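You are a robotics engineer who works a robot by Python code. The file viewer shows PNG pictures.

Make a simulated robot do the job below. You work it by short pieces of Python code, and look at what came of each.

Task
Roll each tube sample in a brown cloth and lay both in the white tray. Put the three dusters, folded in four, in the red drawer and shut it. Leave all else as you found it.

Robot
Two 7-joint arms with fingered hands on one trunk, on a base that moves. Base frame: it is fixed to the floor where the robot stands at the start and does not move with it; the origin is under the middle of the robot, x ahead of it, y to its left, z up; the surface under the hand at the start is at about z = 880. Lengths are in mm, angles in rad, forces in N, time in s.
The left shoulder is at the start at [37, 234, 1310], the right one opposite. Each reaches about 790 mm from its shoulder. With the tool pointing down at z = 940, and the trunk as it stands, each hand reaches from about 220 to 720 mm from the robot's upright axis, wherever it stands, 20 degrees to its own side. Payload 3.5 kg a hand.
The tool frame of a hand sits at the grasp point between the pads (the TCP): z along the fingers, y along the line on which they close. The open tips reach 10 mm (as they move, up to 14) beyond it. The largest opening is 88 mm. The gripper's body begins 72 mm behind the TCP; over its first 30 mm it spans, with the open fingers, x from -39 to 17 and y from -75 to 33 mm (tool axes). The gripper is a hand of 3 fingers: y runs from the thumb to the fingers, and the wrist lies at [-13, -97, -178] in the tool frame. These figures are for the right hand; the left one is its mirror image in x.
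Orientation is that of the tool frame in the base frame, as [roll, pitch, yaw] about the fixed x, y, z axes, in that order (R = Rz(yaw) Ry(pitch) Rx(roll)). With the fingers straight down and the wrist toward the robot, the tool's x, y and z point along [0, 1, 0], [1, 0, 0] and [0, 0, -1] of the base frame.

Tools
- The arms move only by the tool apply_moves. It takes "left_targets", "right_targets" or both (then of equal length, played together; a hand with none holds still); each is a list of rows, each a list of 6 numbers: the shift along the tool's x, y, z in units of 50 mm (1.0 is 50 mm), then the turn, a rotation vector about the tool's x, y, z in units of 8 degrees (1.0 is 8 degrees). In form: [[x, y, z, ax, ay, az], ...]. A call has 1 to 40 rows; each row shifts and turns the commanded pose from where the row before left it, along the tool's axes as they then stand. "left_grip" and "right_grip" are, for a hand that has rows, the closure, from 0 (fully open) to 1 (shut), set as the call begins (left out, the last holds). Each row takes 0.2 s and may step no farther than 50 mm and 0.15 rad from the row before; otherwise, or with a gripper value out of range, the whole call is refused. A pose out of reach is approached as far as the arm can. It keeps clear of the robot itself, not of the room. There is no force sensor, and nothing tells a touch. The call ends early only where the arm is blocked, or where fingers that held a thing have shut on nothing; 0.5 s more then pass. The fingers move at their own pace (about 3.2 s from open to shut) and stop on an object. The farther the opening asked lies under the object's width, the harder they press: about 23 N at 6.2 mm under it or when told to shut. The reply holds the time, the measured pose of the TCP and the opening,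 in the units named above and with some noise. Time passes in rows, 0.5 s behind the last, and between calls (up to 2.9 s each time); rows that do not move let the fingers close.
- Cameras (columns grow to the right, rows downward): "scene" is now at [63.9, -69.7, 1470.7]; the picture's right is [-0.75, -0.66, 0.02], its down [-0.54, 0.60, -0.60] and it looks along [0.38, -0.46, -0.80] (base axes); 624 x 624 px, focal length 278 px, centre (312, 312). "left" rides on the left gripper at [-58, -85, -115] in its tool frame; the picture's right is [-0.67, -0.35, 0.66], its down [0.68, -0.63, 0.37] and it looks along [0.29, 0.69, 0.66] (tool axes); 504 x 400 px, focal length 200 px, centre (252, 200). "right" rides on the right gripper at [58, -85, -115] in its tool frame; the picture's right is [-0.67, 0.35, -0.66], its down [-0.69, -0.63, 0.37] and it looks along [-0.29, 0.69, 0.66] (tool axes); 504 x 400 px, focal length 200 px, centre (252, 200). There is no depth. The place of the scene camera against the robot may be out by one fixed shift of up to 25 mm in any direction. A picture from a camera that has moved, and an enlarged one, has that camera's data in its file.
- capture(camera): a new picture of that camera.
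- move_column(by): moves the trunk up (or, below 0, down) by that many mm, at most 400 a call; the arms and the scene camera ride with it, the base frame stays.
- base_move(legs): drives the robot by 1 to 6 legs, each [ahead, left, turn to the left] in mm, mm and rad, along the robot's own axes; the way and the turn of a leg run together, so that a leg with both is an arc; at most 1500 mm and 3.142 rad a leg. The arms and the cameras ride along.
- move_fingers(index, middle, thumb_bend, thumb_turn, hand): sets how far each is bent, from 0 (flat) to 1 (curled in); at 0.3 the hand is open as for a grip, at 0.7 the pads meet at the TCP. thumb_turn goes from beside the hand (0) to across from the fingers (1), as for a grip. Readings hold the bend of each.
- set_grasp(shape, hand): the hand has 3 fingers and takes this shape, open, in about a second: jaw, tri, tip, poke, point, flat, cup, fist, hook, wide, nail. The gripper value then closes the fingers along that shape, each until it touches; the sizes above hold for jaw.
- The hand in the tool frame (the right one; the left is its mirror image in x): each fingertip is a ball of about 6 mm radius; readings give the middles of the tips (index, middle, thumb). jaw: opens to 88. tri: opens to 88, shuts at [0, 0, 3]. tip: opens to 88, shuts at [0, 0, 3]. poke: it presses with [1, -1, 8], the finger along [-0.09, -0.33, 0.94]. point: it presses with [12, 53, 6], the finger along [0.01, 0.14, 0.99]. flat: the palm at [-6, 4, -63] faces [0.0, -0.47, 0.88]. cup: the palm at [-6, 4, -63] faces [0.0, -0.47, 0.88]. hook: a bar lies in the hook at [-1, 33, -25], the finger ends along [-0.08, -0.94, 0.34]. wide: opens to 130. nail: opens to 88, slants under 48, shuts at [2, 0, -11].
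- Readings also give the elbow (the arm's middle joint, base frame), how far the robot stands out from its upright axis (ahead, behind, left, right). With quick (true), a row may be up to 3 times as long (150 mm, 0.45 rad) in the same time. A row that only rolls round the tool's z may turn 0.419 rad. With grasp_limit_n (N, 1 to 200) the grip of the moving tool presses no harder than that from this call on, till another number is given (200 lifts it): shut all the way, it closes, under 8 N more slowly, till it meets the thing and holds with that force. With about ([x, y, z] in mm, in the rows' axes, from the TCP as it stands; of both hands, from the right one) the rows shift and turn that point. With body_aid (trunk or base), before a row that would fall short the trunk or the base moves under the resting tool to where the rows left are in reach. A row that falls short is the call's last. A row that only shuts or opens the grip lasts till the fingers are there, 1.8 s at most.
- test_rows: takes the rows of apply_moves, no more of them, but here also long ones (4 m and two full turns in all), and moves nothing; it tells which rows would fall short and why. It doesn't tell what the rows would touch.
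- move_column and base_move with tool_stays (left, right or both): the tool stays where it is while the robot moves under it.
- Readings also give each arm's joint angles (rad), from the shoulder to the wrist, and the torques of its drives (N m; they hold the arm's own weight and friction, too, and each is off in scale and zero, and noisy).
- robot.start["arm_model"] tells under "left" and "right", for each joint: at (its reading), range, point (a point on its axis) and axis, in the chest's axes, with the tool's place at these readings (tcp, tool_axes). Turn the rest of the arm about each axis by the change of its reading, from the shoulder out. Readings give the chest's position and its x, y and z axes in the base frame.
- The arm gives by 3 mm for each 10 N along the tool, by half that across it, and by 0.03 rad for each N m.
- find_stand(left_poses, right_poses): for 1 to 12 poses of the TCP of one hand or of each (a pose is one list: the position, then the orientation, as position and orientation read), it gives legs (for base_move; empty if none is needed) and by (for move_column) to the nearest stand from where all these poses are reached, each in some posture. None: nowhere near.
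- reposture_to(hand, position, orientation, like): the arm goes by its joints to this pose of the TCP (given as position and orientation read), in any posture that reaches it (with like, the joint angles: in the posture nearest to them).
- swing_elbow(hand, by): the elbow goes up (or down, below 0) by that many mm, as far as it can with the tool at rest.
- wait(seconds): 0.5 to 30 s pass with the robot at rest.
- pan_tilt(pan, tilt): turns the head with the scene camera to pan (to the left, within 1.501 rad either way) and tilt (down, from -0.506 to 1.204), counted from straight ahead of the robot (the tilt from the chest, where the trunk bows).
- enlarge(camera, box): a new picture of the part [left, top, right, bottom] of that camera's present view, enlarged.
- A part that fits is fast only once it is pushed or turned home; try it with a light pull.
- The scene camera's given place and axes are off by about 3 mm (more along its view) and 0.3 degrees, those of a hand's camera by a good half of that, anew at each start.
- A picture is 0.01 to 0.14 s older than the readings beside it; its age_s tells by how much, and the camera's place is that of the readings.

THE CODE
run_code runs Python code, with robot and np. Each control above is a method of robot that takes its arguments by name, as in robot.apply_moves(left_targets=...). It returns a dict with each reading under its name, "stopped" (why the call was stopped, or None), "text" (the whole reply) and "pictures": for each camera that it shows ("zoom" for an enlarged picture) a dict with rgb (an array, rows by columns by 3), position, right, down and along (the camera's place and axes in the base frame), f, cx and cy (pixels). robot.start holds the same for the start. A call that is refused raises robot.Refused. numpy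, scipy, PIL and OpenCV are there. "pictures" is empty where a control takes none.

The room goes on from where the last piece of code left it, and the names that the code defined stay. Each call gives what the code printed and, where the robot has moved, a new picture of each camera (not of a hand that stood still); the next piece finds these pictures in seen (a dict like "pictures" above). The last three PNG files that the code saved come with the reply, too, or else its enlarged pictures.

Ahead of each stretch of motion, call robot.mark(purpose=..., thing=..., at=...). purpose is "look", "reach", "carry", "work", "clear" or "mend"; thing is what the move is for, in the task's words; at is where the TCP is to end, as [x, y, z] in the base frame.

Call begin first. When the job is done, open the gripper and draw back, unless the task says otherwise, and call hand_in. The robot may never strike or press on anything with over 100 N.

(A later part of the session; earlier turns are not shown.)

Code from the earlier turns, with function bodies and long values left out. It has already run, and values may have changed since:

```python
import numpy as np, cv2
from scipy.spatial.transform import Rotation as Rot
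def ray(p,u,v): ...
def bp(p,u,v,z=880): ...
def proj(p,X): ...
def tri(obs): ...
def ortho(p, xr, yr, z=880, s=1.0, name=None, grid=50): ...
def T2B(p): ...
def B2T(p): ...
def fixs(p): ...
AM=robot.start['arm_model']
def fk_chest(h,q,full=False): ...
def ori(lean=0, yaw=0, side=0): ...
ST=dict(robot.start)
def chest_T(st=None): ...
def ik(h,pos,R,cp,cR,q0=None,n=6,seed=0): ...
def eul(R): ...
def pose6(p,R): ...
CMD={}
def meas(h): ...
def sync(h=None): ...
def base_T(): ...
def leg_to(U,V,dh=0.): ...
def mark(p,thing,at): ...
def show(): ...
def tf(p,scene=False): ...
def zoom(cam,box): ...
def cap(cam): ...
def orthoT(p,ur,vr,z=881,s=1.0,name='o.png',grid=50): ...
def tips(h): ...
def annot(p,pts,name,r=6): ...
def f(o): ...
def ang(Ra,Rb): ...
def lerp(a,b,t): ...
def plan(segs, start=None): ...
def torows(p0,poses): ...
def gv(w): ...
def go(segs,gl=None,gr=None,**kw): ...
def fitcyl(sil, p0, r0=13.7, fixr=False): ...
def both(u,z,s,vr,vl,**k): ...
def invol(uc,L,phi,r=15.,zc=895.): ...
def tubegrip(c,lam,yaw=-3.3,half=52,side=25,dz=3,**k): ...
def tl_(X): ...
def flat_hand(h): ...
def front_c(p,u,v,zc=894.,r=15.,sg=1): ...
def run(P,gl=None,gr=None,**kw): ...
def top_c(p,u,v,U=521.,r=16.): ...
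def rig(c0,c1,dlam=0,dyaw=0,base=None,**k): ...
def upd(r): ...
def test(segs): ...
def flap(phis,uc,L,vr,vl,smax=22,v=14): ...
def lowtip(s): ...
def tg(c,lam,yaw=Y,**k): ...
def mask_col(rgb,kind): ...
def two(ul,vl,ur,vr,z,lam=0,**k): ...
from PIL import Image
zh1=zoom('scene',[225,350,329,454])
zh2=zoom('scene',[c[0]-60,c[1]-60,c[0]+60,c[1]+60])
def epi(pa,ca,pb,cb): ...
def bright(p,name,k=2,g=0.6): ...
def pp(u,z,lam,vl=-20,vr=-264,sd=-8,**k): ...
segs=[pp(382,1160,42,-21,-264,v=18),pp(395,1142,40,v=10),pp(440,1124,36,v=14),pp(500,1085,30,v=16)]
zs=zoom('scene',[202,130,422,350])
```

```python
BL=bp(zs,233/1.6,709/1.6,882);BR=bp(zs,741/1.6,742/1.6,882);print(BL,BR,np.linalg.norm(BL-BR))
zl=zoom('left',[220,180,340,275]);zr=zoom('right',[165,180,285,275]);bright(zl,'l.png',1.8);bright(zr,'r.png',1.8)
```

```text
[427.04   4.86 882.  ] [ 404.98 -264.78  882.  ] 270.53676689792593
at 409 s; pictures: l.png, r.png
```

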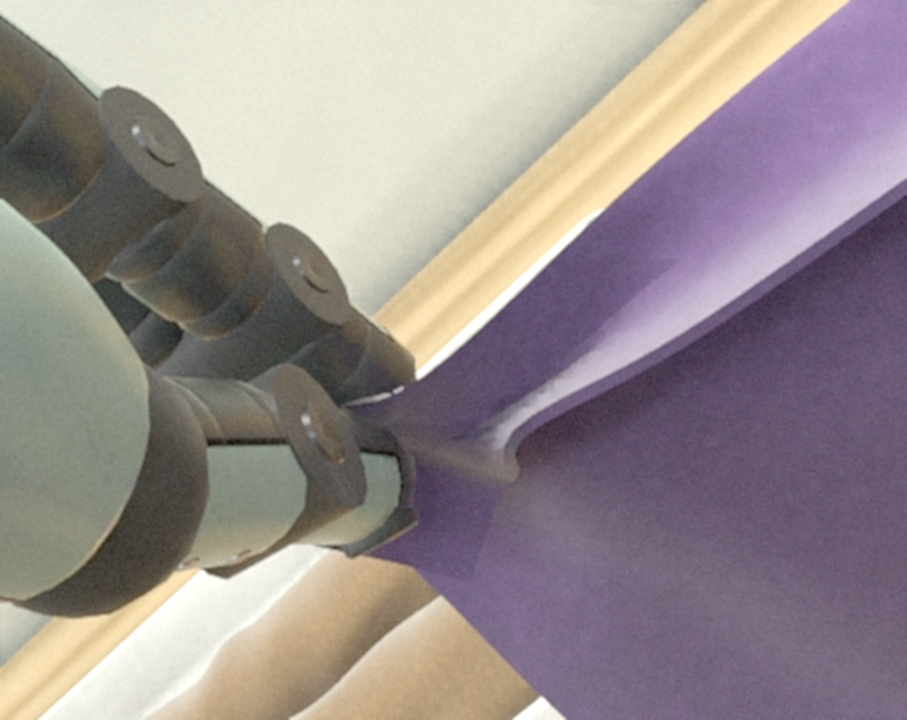

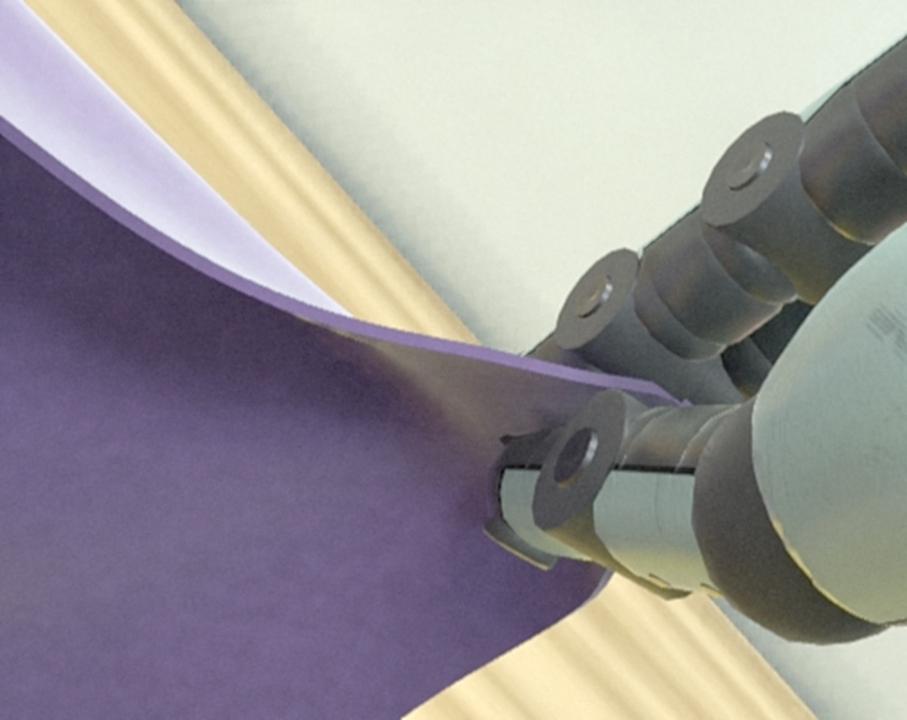

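```python
def cf(BL,BR):
    ew=(BL-BR)/np.linalg.norm(BL-BR);ew[2]=0;el=np.array([ew[1],-ew[0],0]);return ew,el
ew,el=cf(BL,BR);yw=np.degrees(np.arctan2(el[1],el[0]));print(yw)
def pf(ll,hl,lr,hr,laml,lamr,sd=-6,**k):
    pl=BL-13.5*ew+ll*el;pl[2]=885+hl;pr=BR+13.5*ew+lr*el;pr[2]=885+hr
    d=pl-pr;n=np.linalg.norm(d)
    if n>244: pl-=d/n*(n-244)/2;pr+=d/n*(n-244)/2
    return dict(L=(pl,ori(laml,yw)),R=(pr,ori(lamr,yw,sd)),**k)
segs=[pf(108,140,115,158,20,24,v=18),pf(132,98,134,118,12,20,v=16),pf(90,84,82,98,12,25,v=15),pf(58,54,44,60,8,28,v=15)]
test(segs+[pf(30,25,20,25,0,30),pf(36,9,17,17,0,30)])
mark('work','purple duster',(438,-132,900))
go(segs)
zs=zoom('scene',[232,180,392,340]);bright(zs,'s.png',1.6,0.75)
```

```text
-4.675891511059999
['every row is in reach']
left at [483.58 -14.27 938.8 ] err [-0.17 -0.94 -0.2 ] aerr 0.002 w 0.0 rows 16
right at [ 450.95 -254.55  945.2 ] err [1.01 0.35 0.2 ] aerr 0.004 w 0.0 rows 16
at 413 s; pictures: scene, right, left, s.png
```

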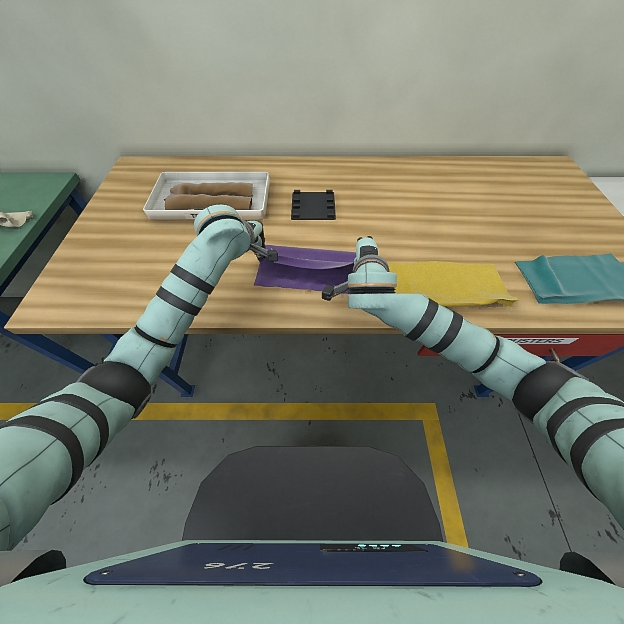

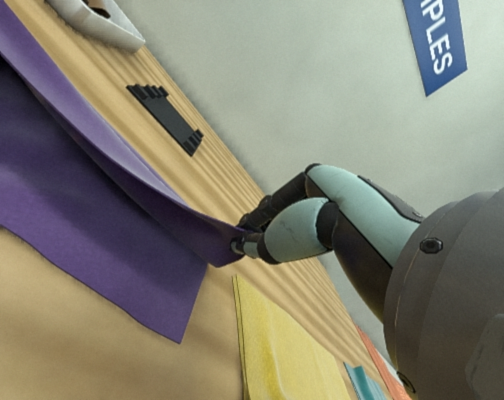

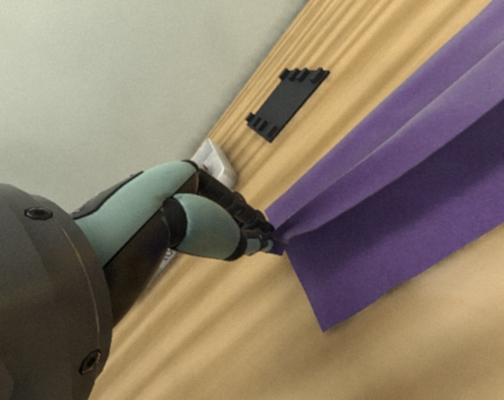

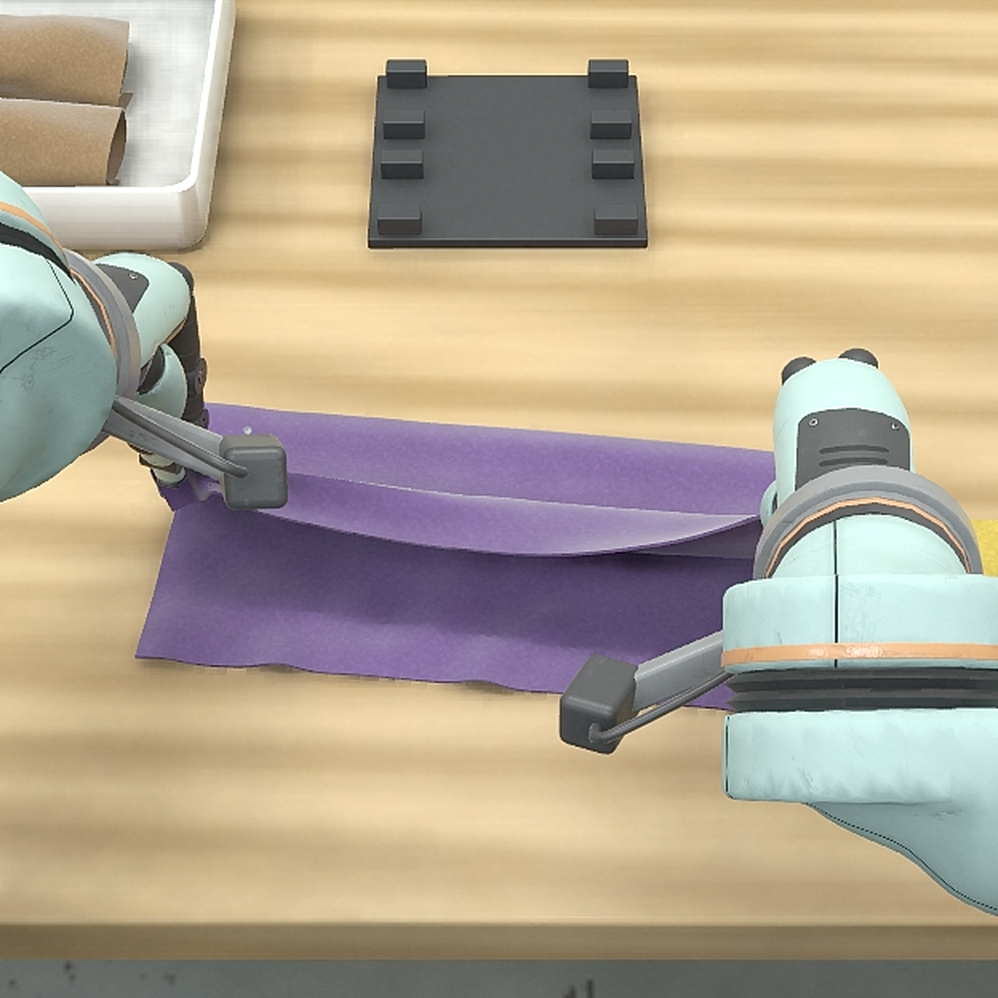

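```python
L=tf(seen['left'],False);R_=tf(seen['right'],False)
print('BL',bp(zs,135/1.6,656/1.6,882),bp(L,323,332,882));print('BR',bp(R_,180,343,882))
print('fold',bp(zs,215/1.6,403/1.6,900),bp(zs,770/1.6,452/1.6,900))
zl=zoom('left',[220,180,340,275]);bright(zl,'l.png',1.8)
```

```text
BL [431.26   4.91 882.  ] [429.3    4.41 882.  ]
BR [ 405.4 -266.2  882. ]
fold [551.42 -18.37 900.  ] [ 522.99 -248.94  900.  ]
at 413 s; pictures: l.png
```

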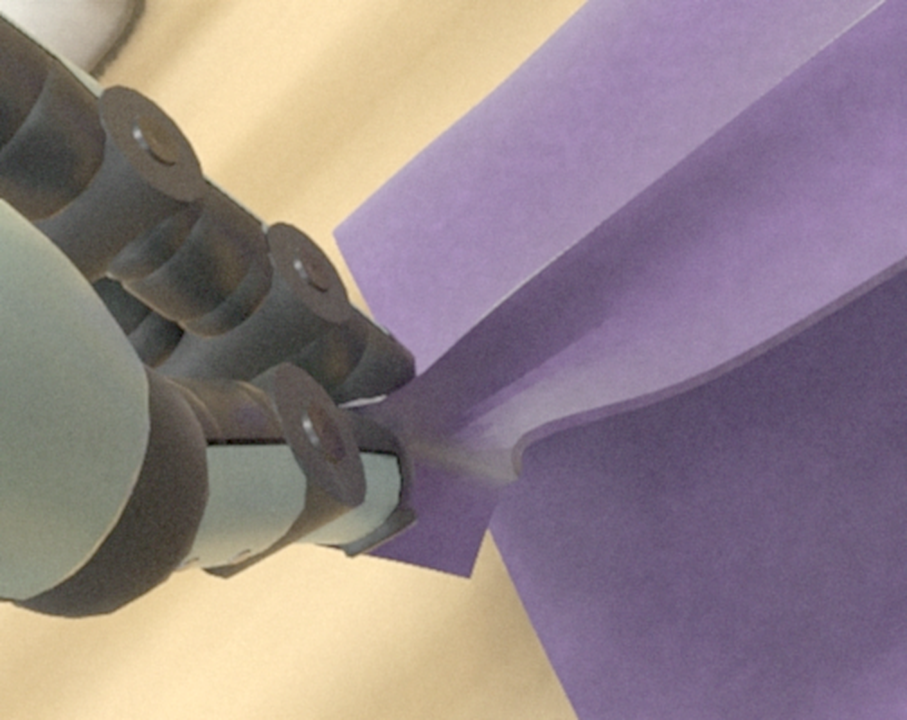

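```python
BL=np.array([430,4.6,882.]);BR=np.array([405,-265.5,882.]);ew,el=cf(BL,BR);yw=np.degrees(np.arctan2(el[1],el[0]))
go([pf(27,26,21,32,0,30,v=12),pf(31,9,17,16,-2,32,v=7)])
zs=zoom('scene',[232,180,392,340]);bright(zs,'s.png',1.6,0.75)
zl=zoom('left',[200,150,380,293]);zr=zoom('right',[125,150,305,293]);bright(zl,'l.png',1.8);bright(zr,'r.png',1.8)
```

```text
left at [459.06 -13.09 895.  ] err [-0.5  -1.01  0.99] aerr 0.003 w 0.0 rows 7
right at [ 424.02 -252.35  901.4 ] err [0.79 0.9  0.41] aerr 0.005 w 0.0 rows 7
at 416 s; pictures: scene, right, left, s.png, l.png, r.png
```

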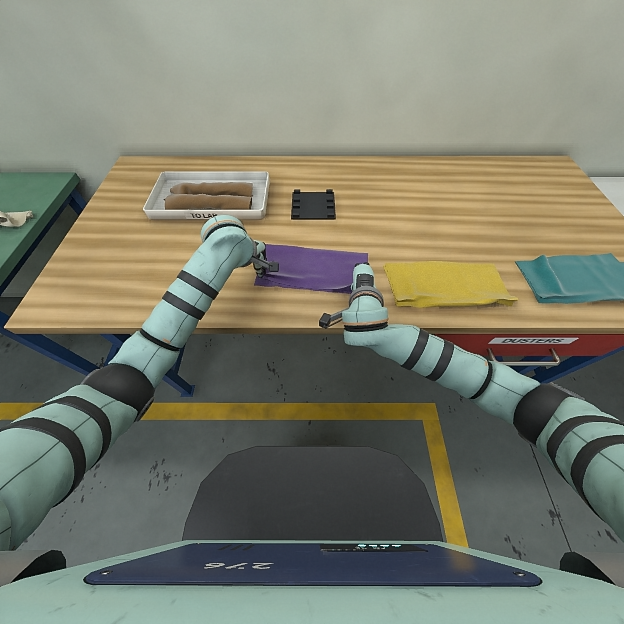

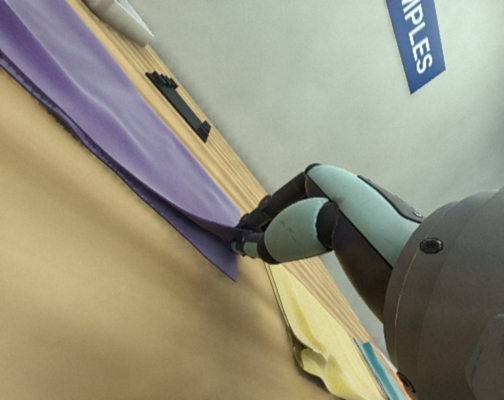

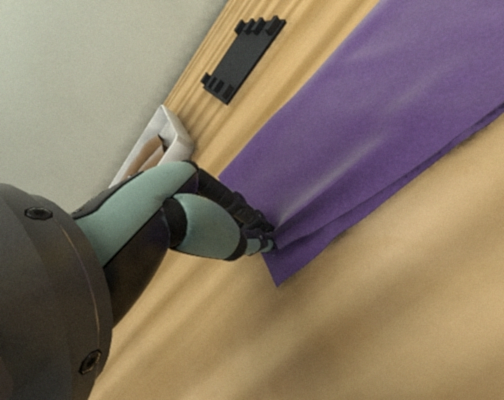

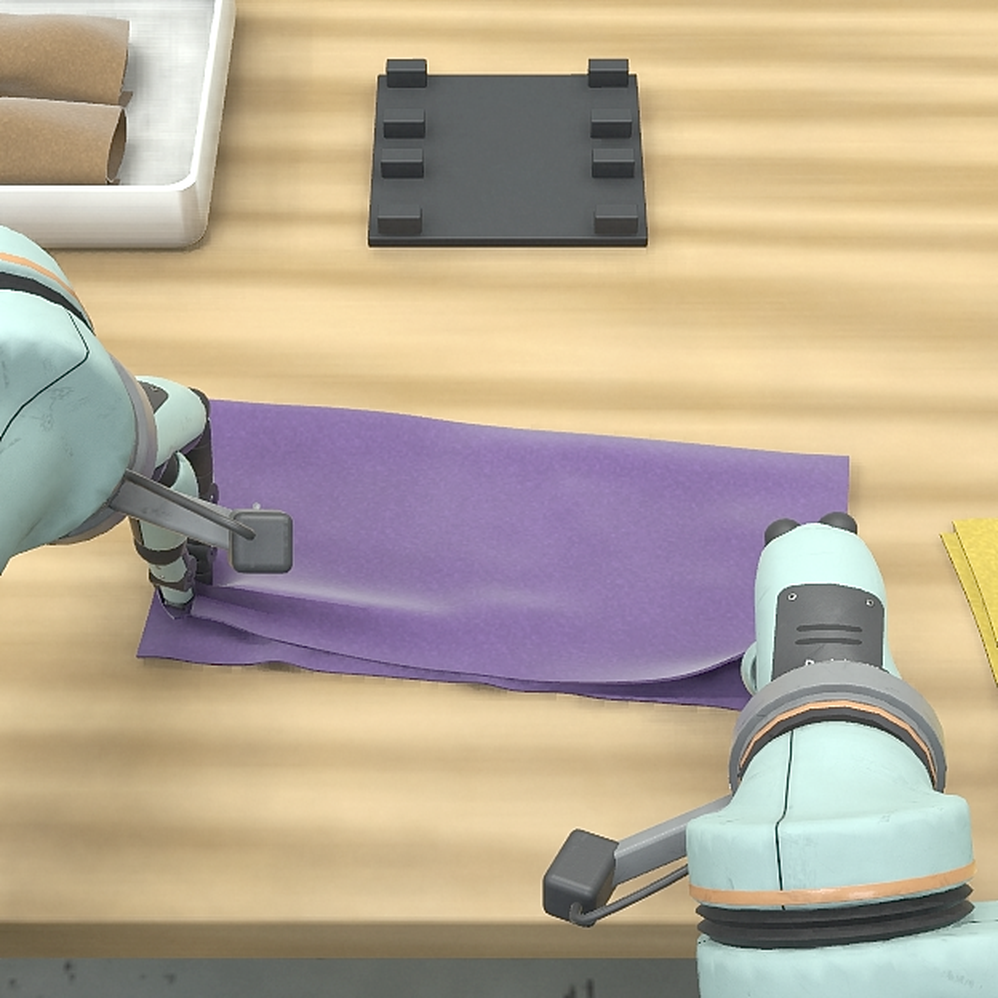

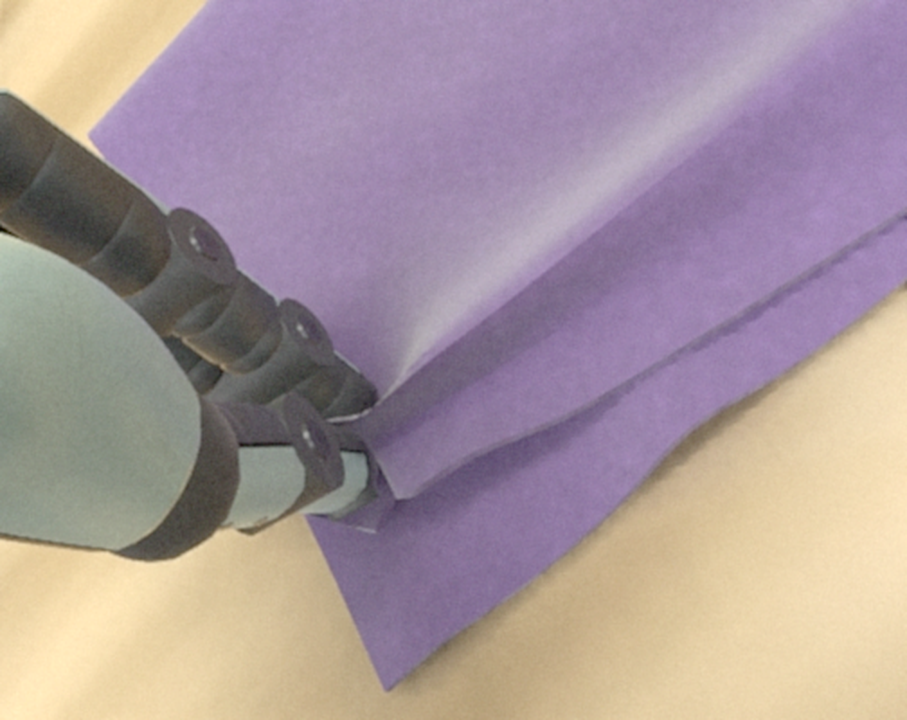

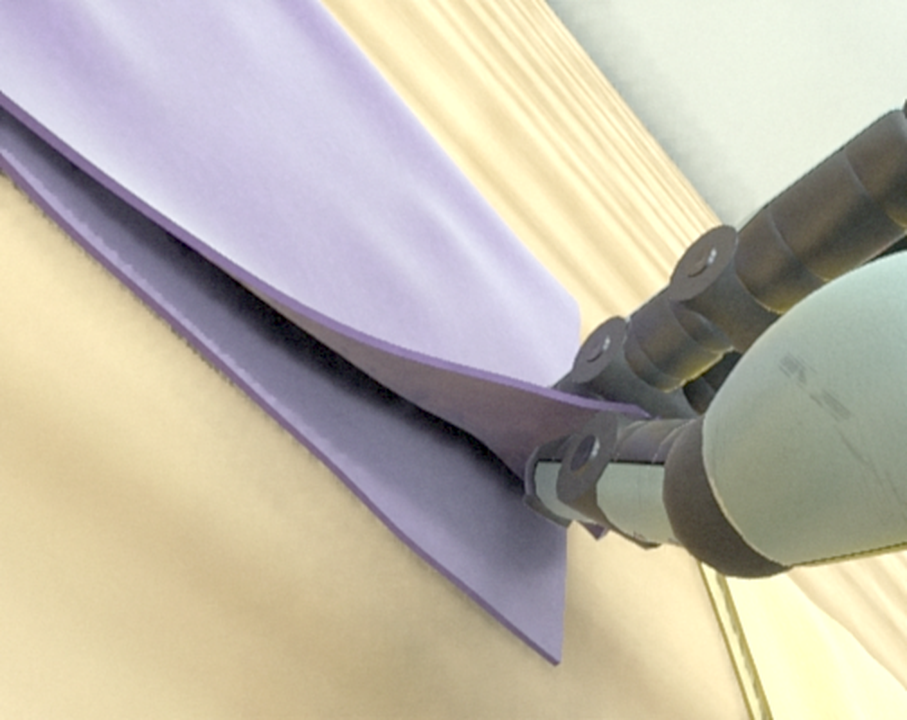

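```python
mark('clear','purple duster',(420,-130,985))
pl=CMD['left'][0].copy();pr=CMD['right'][0].copy()
go([dict(L=(pl-9*el+[0,0,-0.5],None),R=(pr-2*el+[0,0,1],None),n=5)],gl=gv(27),gr=gv(27),grasp_limit_n=200)
go([dict(L=(pl-12*el+[0,0,25],None),R=(pr-26*el+[0,0,9],None),v=12),dict(L=((440,20,975),ori(8,-5)),R=((395,-285,975),ori(25,0)),v=30)])
zs=zoom('scene',[232,190,392,350]);orthoT(zs,(370,620),(-310,50),883,2.8,'o.png',25)
print('bar',bp(zh1,340,344,766),bp(zh2,320,362,766),'dia',np.linalg.norm(bp(zh1,340,328,766)-bp(zh1,340,360,766)))
print('panel bottom',[(np.array(zh1['position'])+ray(zh1,340,v)*(314.4-zh1['position'][0])/ray(zh1,340,v)[0]).round() for v in (270,172)])
```

```text
left at [450.64 -12.32 894.  ] err [ 0.04 -1.08  0.49] aerr 0.003 w 29.0 rows 5
right at [ 422.13 -252.43  902.2 ] err [0.89 0.63 0.21] aerr 0.005 w 28.7 rows 5
left at [439.72  19.04 975.4 ] err [-0.28 -0.96  0.4 ] aerr 0.002 w 29.0 rows 6
right at [ 395.51 -284.34  975.5 ] err [0.51 0.66 0.5 ] aerr 0.003 w 28.7 rows 6
bar [ 275.45 -673.68  766.  ] [ 274.74 -667.99  766.  ] dia 11.868980007299875
panel bottom [array([ 314., -668.,  728.]), array([ 314., -679.,  848.])]
at 419 s; pictures: scene, right, left, o.png
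```

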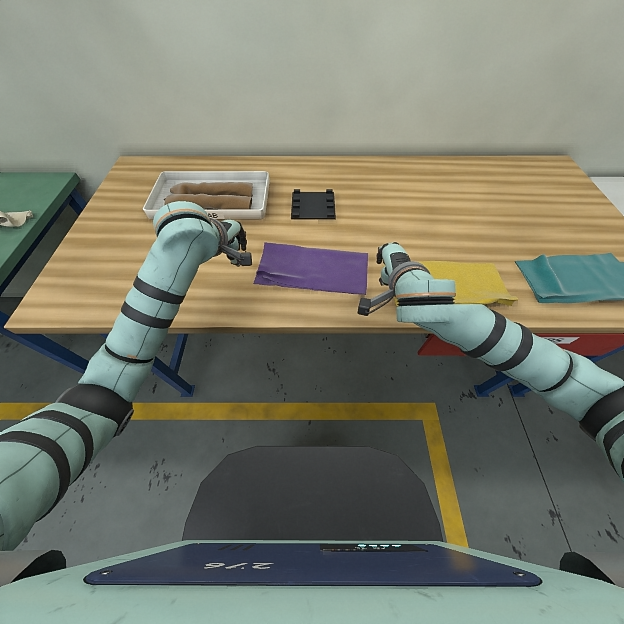

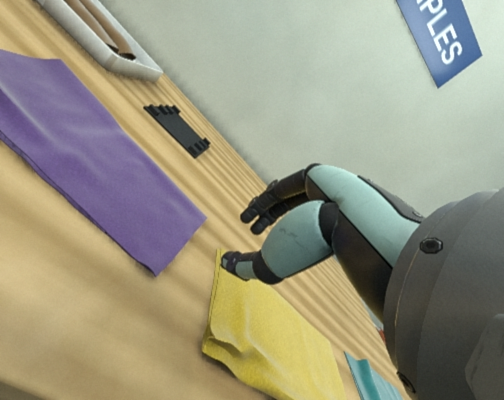

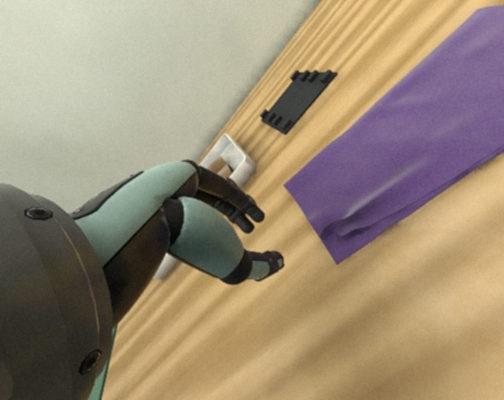

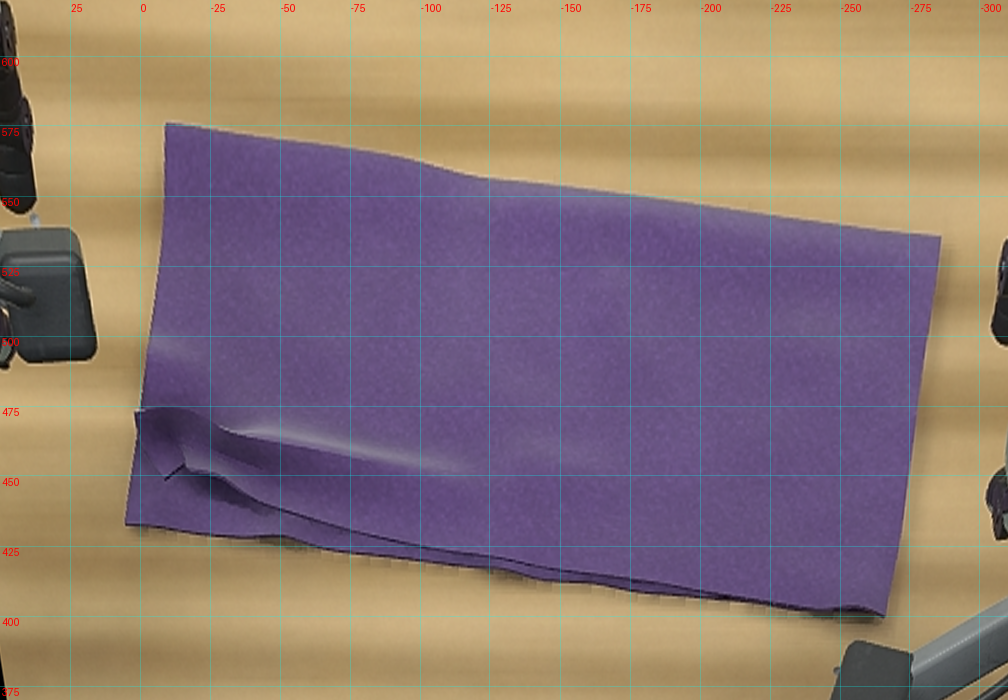

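```python
cp,cR=chest_T();print(cp,base_T());print(np.array(AM['right']['range']))
def chk(h,U,V,poses,dz=0,hd=0):
    u,v,t=base_T();Q=Rot.from_euler('z',hd,degrees=True).as_matrix();c=np.array([U,V,0])+Q@(cp-np.array([u,v,0]))+[0,0,dz];q=ST[h+'_joint angles']
    for p,R in poses:
        e,q=ik(h,p,R,c,Q@cR,q0=q);lo,hi=np.array(AM[h]['range']).T
        print(h,np.round(p),'err %.1f'%e,q.round(2),'margin %.2f'%np.minimum(q-lo,hi-q).min())
for U,V in[(-70,-260),(-140,-440)]:
    print(U,V);chk('right',U,V,[((u,-650,760),ori(40,0)) for u in(280,200,120,50)])
    chk('left',U,V,[((487,-139,890),ori(0,-97)),((430,-139,1030),ori(0,-97))])
print(tips('right'))
```

```text
[-117.8  -139.21 1241.1 ] (np.float64(-104.3888802393542), np.float64(-137.3339422079399), np.float64(0.0014412868628830844))
[[-1.15  2.97]
 [-0.4   2.57]
 [-2.57  2.57]
 [ 0.03  2.51]
 [-2.86  2.86]
 [-2.86  2.86]
 [-3.    3.  ]]
-70 -260
right [ 280 -650  760] err 0.0 [-0.07  1.03 -0.93  1.55 -1.28 -0.96  2.85] margin 0.16
right [ 200 -650  760] err 0.0 [-0.25  1.07 -0.93  1.64 -1.34 -1.11  2.93] margin 0.08
right [ 120 -650  760] err 0.0 [ 0.21  1.16 -1.88  1.66  1.15  1.92 -1.08] margin 0.69
right [  50 -650  760] err 0.0 [ 0.04  1.14 -1.85  1.61  0.97  2.06 -1.15] margin 0.71
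left [ 487 -139  890] err 0.0 [ 0.99  0.29 -0.3   0.72  1.74 -1.81 -0.92] margin 0.68
left [ 430 -139 1030] err 0.0 [ 0.91  0.47 -0.31  1.4   2.1  -2.17 -0.22] margin 0.69
-140 -440
right [ 280 -650  760] err 0.0 [ 0.32  0.73 -1.26  1.58 -0.75 -1.24  2.45] margin 0.55
right [ 200 -650  760] err 0.0 [ 0.15  0.79 -1.29  1.73 -0.83 -1.37  2.48] margin 0.52
right [ 120 -650  760] err 0.0 [-0.    0.81 -1.35  1.8  -0.93 -1.5   2.54] margin 0.46
right [  50 -650  760] err 0.0 [-0.14  0.82 -1.4   1.81 -1.04 -1.61  2.62] margin 0.38
left [ 487 -139  890] err 45.7 [ 1.29  0.55 -1.81  0.2  -0.84  1.55  0.66] margin 0.16
left [ 430 -139 1030] err 0.0 [ 1.55  0.86 -1.87  0.65 -0.9   1.72  0.79] margin 0.62
[[ 415.32 -279.74  981.51]
 [ 414.39 -293.34  981.38]
 [ 376.67 -284.63  964.55]]
at 419 s; pictures: none, as the robot has not moved
```

```python
mark('reach','purple duster',(483,-139,890))
upd(robot.base_move(legs=[leg_to(-50,-250)]));sync();show()
c=proj(cap('scene'),[485,-139,883]);zs=zoom('scene',[c[0]-80,c[1]-80,c[0]+80,c[1]+80]);orthoT(zs,(370,620),(-310,50),883,2.8,'o.png',25)
RP=ori(0.3,-97)
segs=[dict(L=((485,-125,945),ori(3,-70)),v=30,w=0.14),dict(L=((483,-139,910),RP),v=15,w=0.14)]
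test(segs+[dict(L=((483,-139,889),RP)),dict(L=((440,-170,1035),RP))])
```

```text
base [ -54.24 -251.25    0.  ] chest [ -62.24 -252.15 1241.2 ] bow 3.1 t 420.7 out [590.0, 250.0, 380.0, 480.0]
left [494.57 -93.74 975.2 ] z [ 0.14 -0.01 -0.99] y [ 0.99 -0.09  0.14] w 29.0 q [ 0.56  0.34 -0.29  1.83  0.73 -1.73  0.96] elb [ 156.02   62.37 1004.  ]
right [ 450.81 -397.17  975.1 ] z [ 0.42  0.   -0.91] y [ 0.91 -0.    0.42] w 28.7 q [ 0.56  0.7  -0.78  2.1   0.39 -1.57  1.59] elb [ 144.02 -653.38 1043.  ]
['every row is in reach']
at 421 s; pictures: scene, right, left, o.png
```

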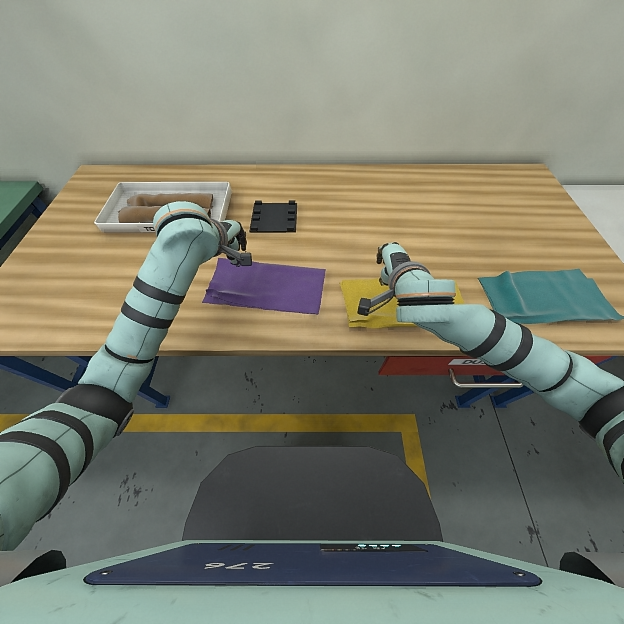

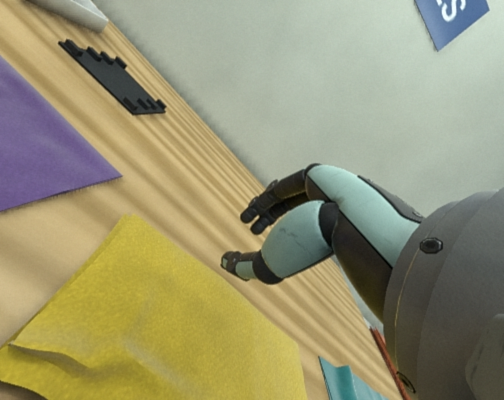

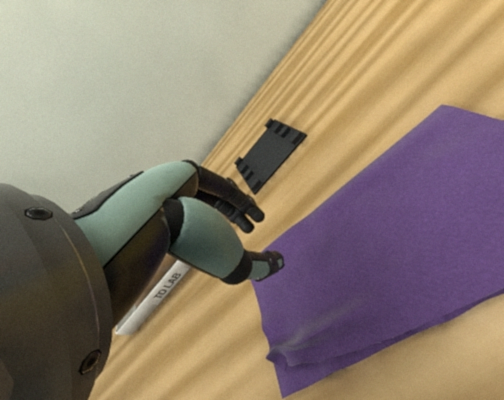

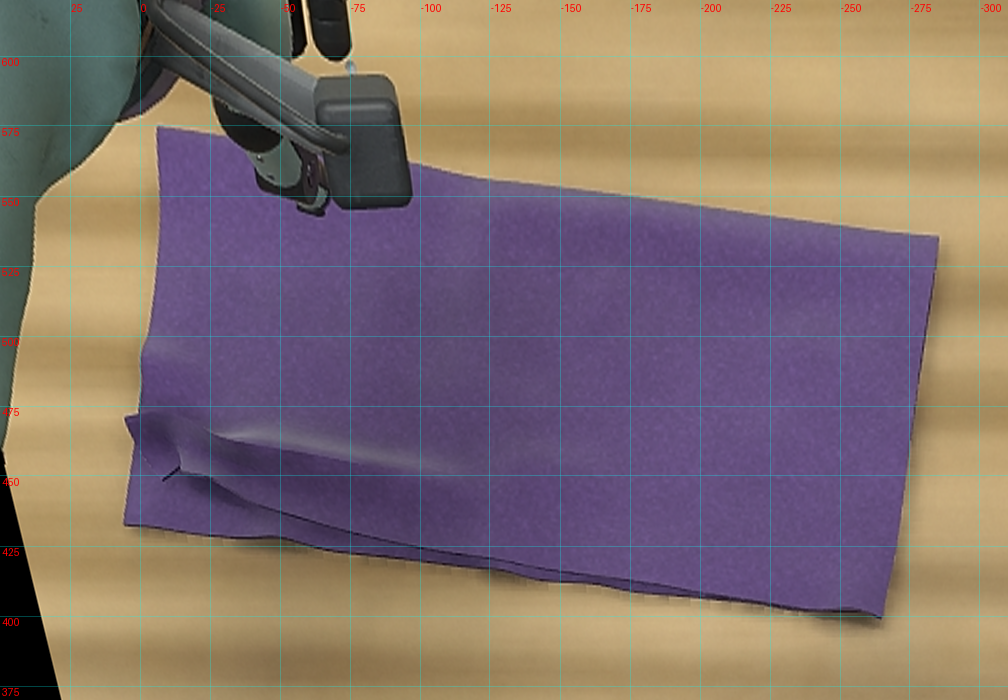

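```python
segs=[dict(L=((485,-128,945),ori(3,-72)),v=30,w=0.14),dict(L=((483,-138,910),RP),v=15,w=0.14),dict(L=((483,-138,896),RP),v=8),dict(L=((483,-138,889),RP),v=3.6)]
go(segs,gl=gv(46));show();print(tips('left'))
def ends(col,U,Vr,name='o.png',box=80):
    c=proj(cap('scene'),[U,np.mean(Vr),883]);z=zoom('scene',[c[0]-box,c[1]-box,c[0]+box,c[1]+box]);orthoT(z,(U-125,U+125),Vr,883,2.8,name,25);return z
zs=ends('purple',490,(-310,50))
```

```text
left at [ 482.59 -137.74  891.5 ] err [-0.41  0.26  2.5 ] aerr 0.003 w 44.7 rows 17
base [ -54.35 -250.97    0.  ] chest [ -63.47 -251.44 1241.3 ] bow 3.1 t 424.5 out [620.0, 250.0, 370.0, 480.0]
left [ 482.59 -137.74  891.5 ] z [-0. -0. -1.] y [-0.12 -0.99  0.  ] w 44.7 q [ 0.89  0.37 -0.43  0.98  1.83 -1.78 -0.78] elb [ 232.05   45.21 1074.  ]
right [ 450.02 -396.5   975.4 ] z [ 0.42  0.   -0.91] y [ 0.91 -0.    0.42] w 28.7 q [ 0.56  0.7  -0.78  2.1   0.39 -1.57  1.59] elb [ 144.02 -653.38 1043.  ]
[[ 474.3  -165.34  888.2 ]
 [ 488.11 -166.86  888.9 ]
 [ 485.88 -107.42  889.29]]
at 425 s; pictures: scene, left, o.png
```

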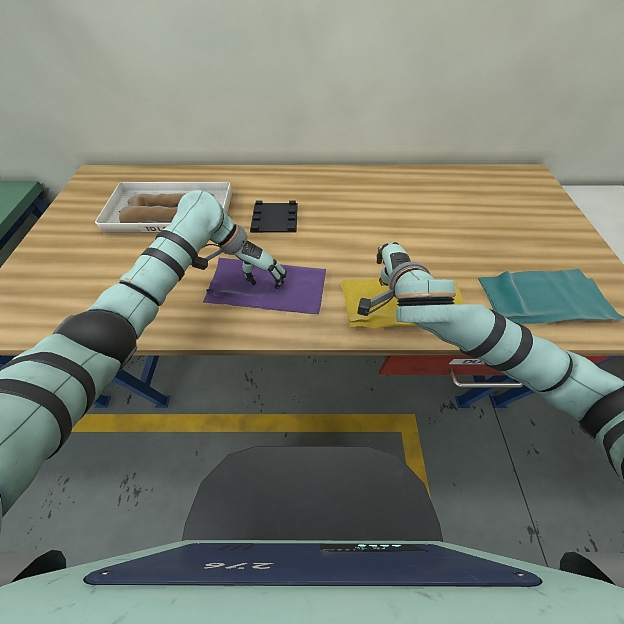

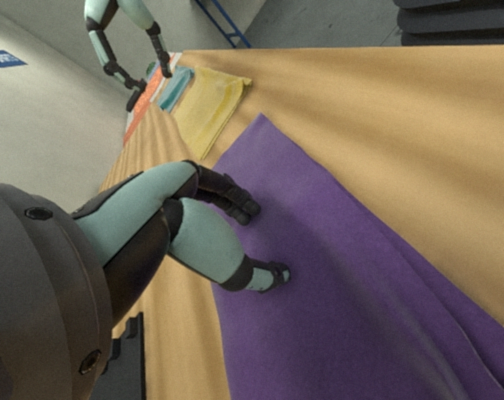

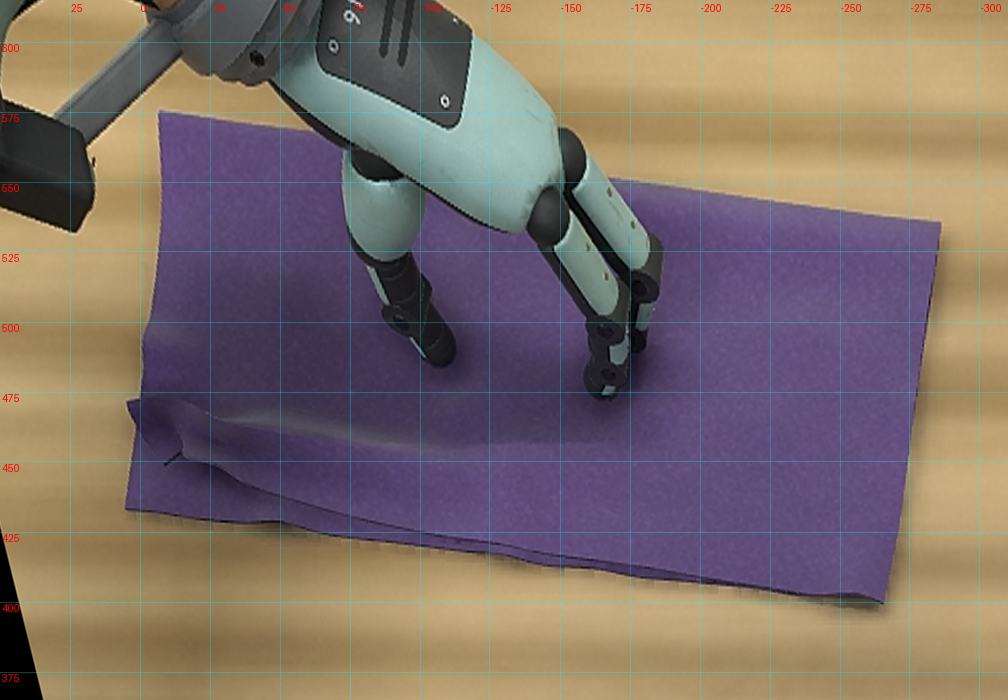

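```python
mark('work','purple duster',(483,-138,891))
RP=ori(0.6,-97)
go([dict(L=((483,-138,888.8),RP),n=4)],gl=gv(24),grasp_limit_n=200);print(tips('left'))
zs=ends('purple',490,(-310,50))
```

```text
left at [ 483.05 -138.1   890.2 ] err [ 0.05 -0.1   1.4 ] aerr 0.002 w 15.1 rows 4
[[ 477.82 -146.04  887.89]
 [ 491.12 -151.73  888.23]
 [ 482.23 -134.16  891.46]]
at 426 s; pictures: scene, left, o.png
```

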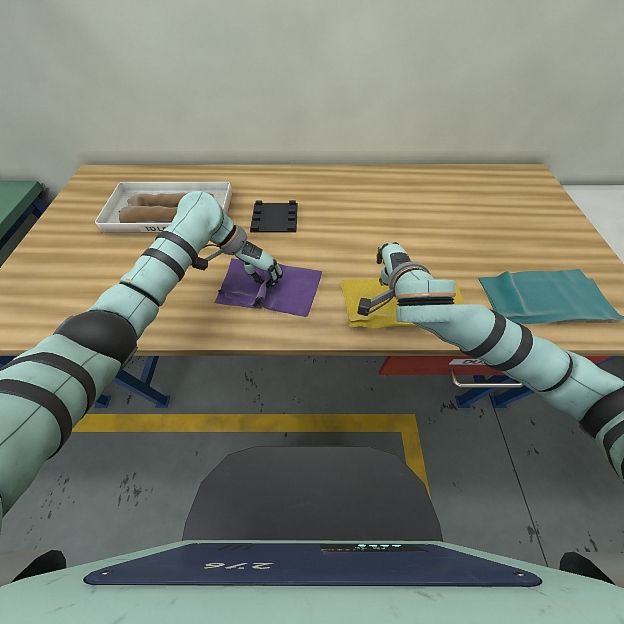

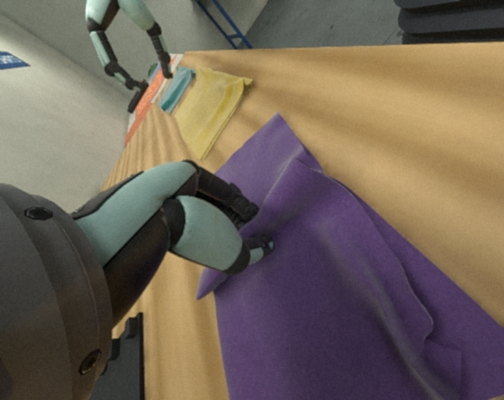

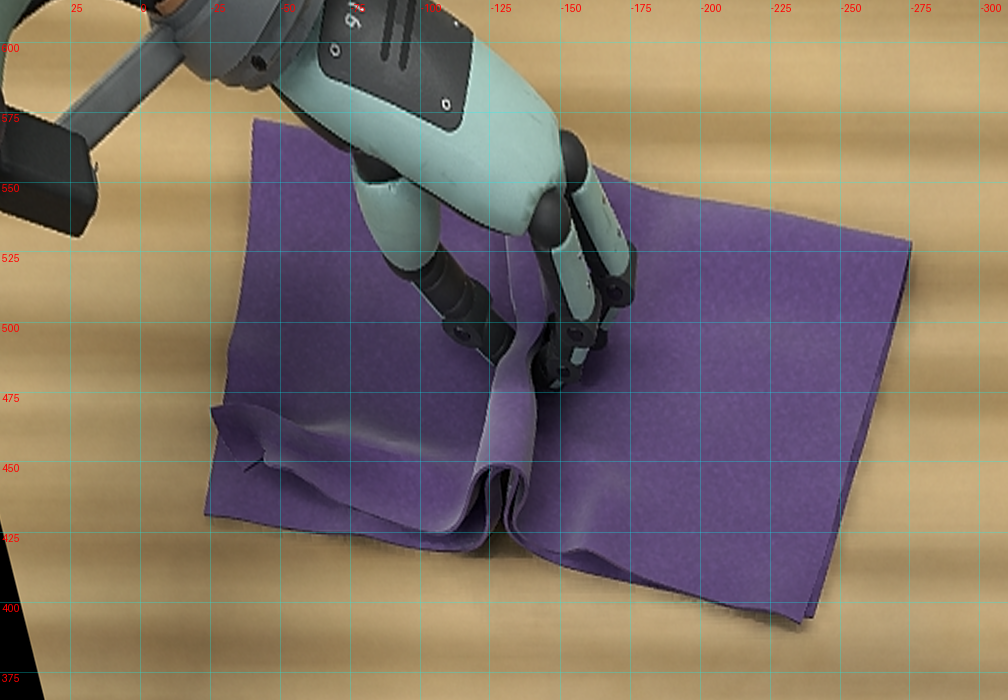

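```python
go([dict(L=((483,-138,889.5),RP),n=5)],gl=1.0);print(ST['left_fingertips'])
go([dict(L=((483,-138,915),RP),v=9),dict(L=((470,-140,1000),ori(0,-95)),v=16),dict(L=((450,-145,1035),ori(0,-93)),v=16)]);print(ST['left_fingertips'])
c=proj(cap('scene'),[450,-145,970]);zs=zoom('scene',[c[0]-60,c[1]-60,c[0]+60,c[1]+60]);bright(zs,'s.png',1.6,0.7)
pr_=cap('right');Image.fromarray(pr_['rgb']).save('r.png')
```

```text
left at [ 483.23 -138.03  891.1 ] err [ 0.23 -0.03  1.6 ] aerr 0.002 w 5.8 rows 5
[[-7.0, 7.0, 1.8], [8.3, 7.4, 2.0], [-1.0, -5.1, 0.8]]
left at [ 450.37 -143.87 1035.4 ] err [0.37 1.13 0.4 ] aerr 0.005 w 2.0 rows 12
[[-5.0, 6.0, 2.8], [8.5, 4.7, 1.9], [0.0, -4.3, 0.8]]
at 431 s; pictures: scene, left, s.png, r.png
```

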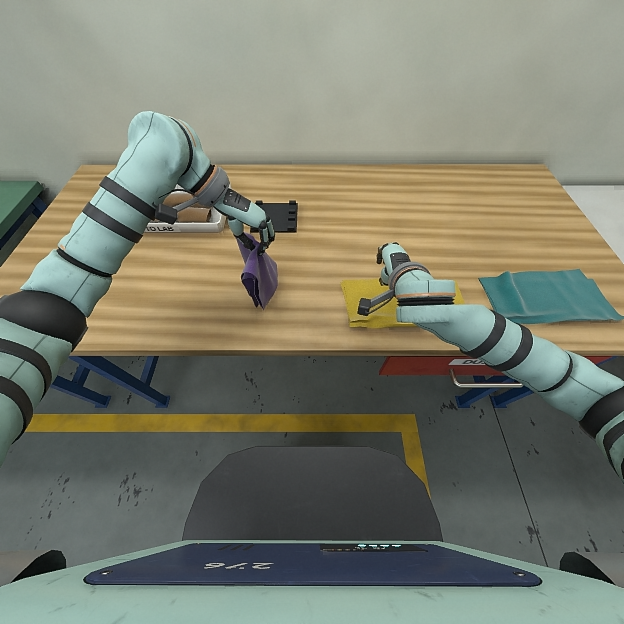

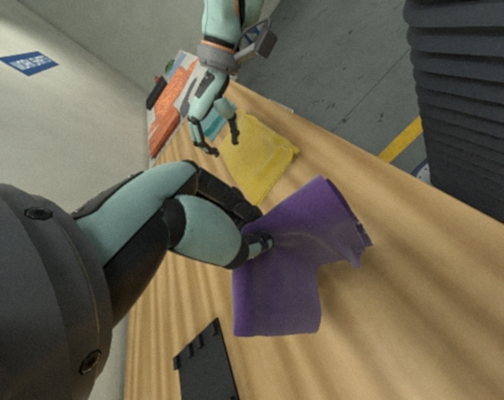

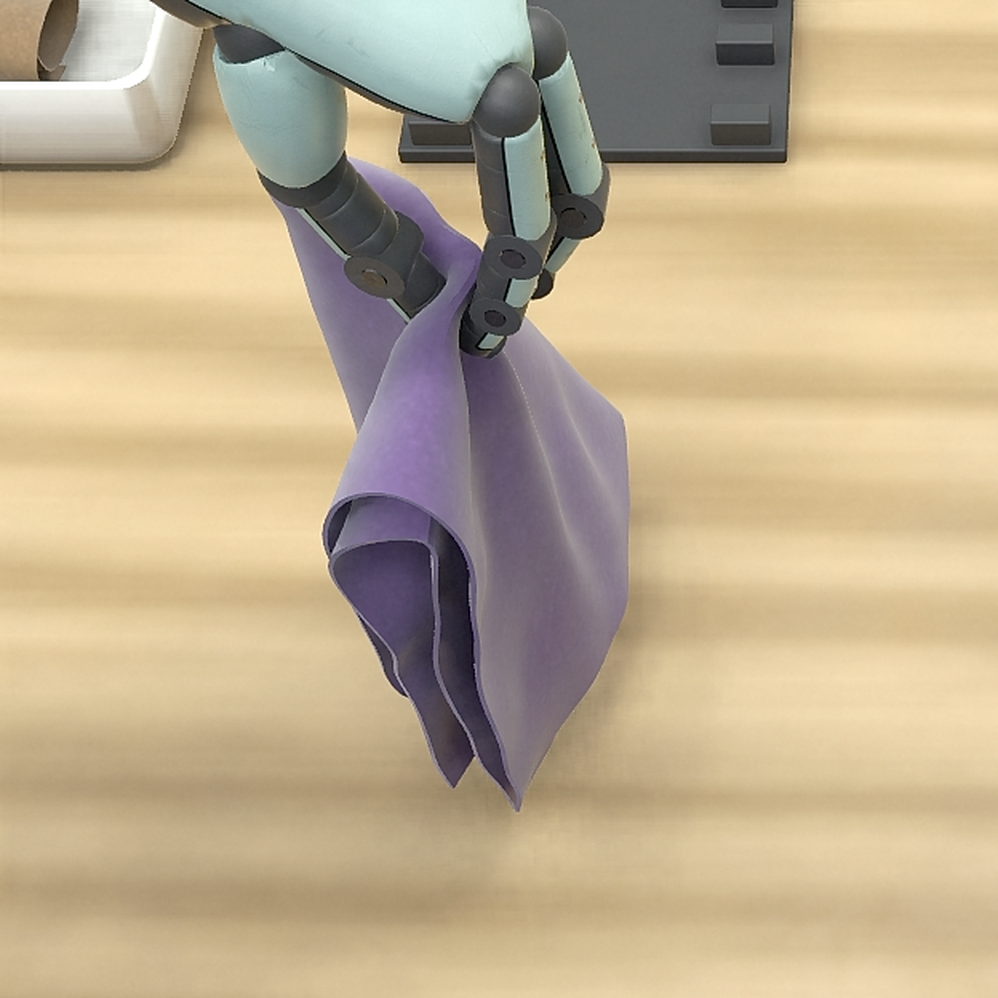

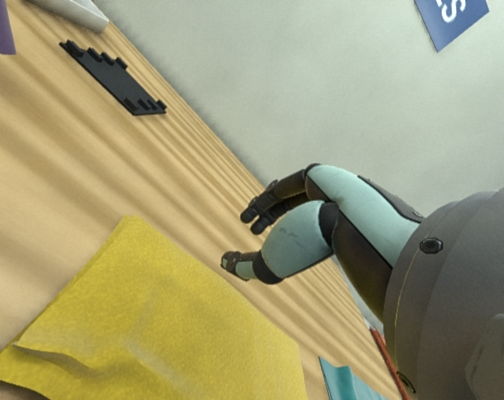

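```python
mark('carry','purple duster',(340,-345,1065))
go([dict(L=((425,-145,1065),ori(0,-90)),R=((370,-450,960),ori(30,0)),v=30)])
upd(robot.base_move(legs=[leg_to(-150,-440)]));sync();show();print(ST['left_fingertips'])
RH=ori(35,0)
test([dict(R=((225,-690,830),RH)),dict(R=((280,-690,759),RH)),dict(R=((200,-690,759),RH)),dict(R=((120,-690,759),RH)),dict(R=((55,-690,759),RH))])
```

```text
left at [ 425.26 -144.51 1064.7 ] err [ 0.26  0.49 -0.3 ] aerr 0.003 w 1.4 rows 4
right at [ 370.   -449.19  959.6 ] err [ 0.    0.81 -0.4 ] aerr 0.006 w 28.7 rows 4
base [-147.12 -443.47   -0.  ] chest [-159.29 -441.56 1240.6 ] bow 3.1 t 435.2 out [540.0, 260.0, 440.0, 540.0]
left [ 328.44 -333.94 1065.1 ] z [ 0.  0. -1.] y [ 0. -1. -0.] w 1.4 q [ 0.95  0.65 -0.47  1.63  2.11 -1.92 -0.06] elb [ 137.44  -71.94 1121.  ]
right [ 274.1  -638.82  960.2 ] z [ 0.5   0.   -0.87] y [0.87 0.   0.5 ] w 28.7 q [ 0.27  0.92 -0.78  2.36  0.11 -1.46  1.69] elb [ -38.23 -903.24 1050.  ]
[[-5.9, 5.8, 2.6], [10.8, 4.5, 0.7], [-1.4, -4.0, 0.8]]
['every row is in reach']
at 435 s; pictures: scene, right, left
```

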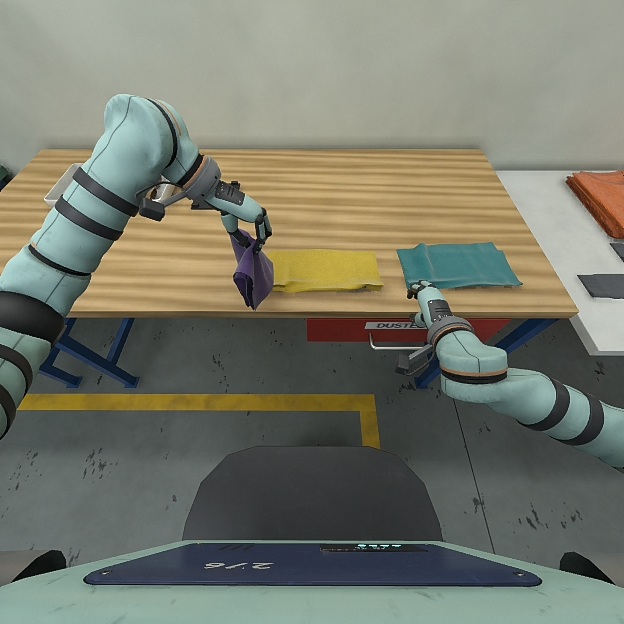

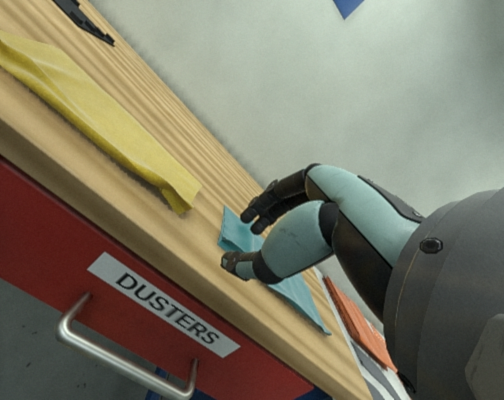

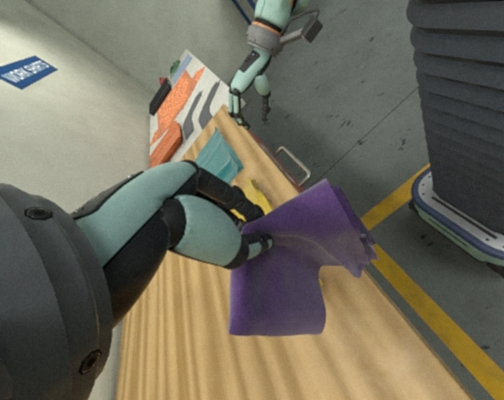

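```python
S=tf(seen['scene'],True);L=tf(seen['left'],False);R_=tf(seen['right'],False);b=np.array([*base_T()[:2],0])
poly=[(255,447),(368,447),(402,459),(424,483),(437,515),(441,540),(222,459),(200,483),(186,515)]
for zt in(700,850,1000,1100):
    Pp=np.array([bp(S,u,v,zt) for u,v in poly]);print(zt,(Pp[:5]-b)[:,:2].round().tolist())
    for zz in (600,800):
        Q=Pp.copy();Q[:,2]=zz;uv=proj(L,Q);k=np.argmin(uv[:,0]);print('   z',zz,'leftmost in left cam',uv[k].round())
print('bar',tri([(S,372,333),(R_,88,294)]),bp(R_,130,372,766))
```

```text
700 [[200.0, 139.0], [200.0, -125.0], [175.0, -201.0], [129.0, -241.0], [72.0, -256.0]]
   z 600 leftmost in left cam [390. 129.]
   z 800 leftmost in left cam [372.  77.]
850 [[182.0, 111.0], [183.0, -98.0], [163.0, -157.0], [126.0, -189.0], [81.0, -201.0]]
   z 600 leftmost in left cam [406. 132.]
   z 800 leftmost in left cam [393.  76.]
1000 [[165.0, 83.0], [165.0, -71.0], [151.0, -114.0], [124.0, -138.0], [91.0, -146.0]]
   z 600 leftmost in left cam [425. 135.]
   z 800 leftmost in left cam [417.  76.]
1100 [[154.0, 65.0], [154.0, -52.0], [143.0, -86.0], [122.0, -103.0], [97.0, -110.0]]
   z 600 leftmost in left cam [439. 137.]
   z 800 leftmost in left cam [435.  75.]
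bar (array([ 309.95, -592.24,  780.85]), array([1.2, 1.2])) [ 276.06 -675.35  766.  ]
at 435 s; pictures: none, as the robot has not moved
```

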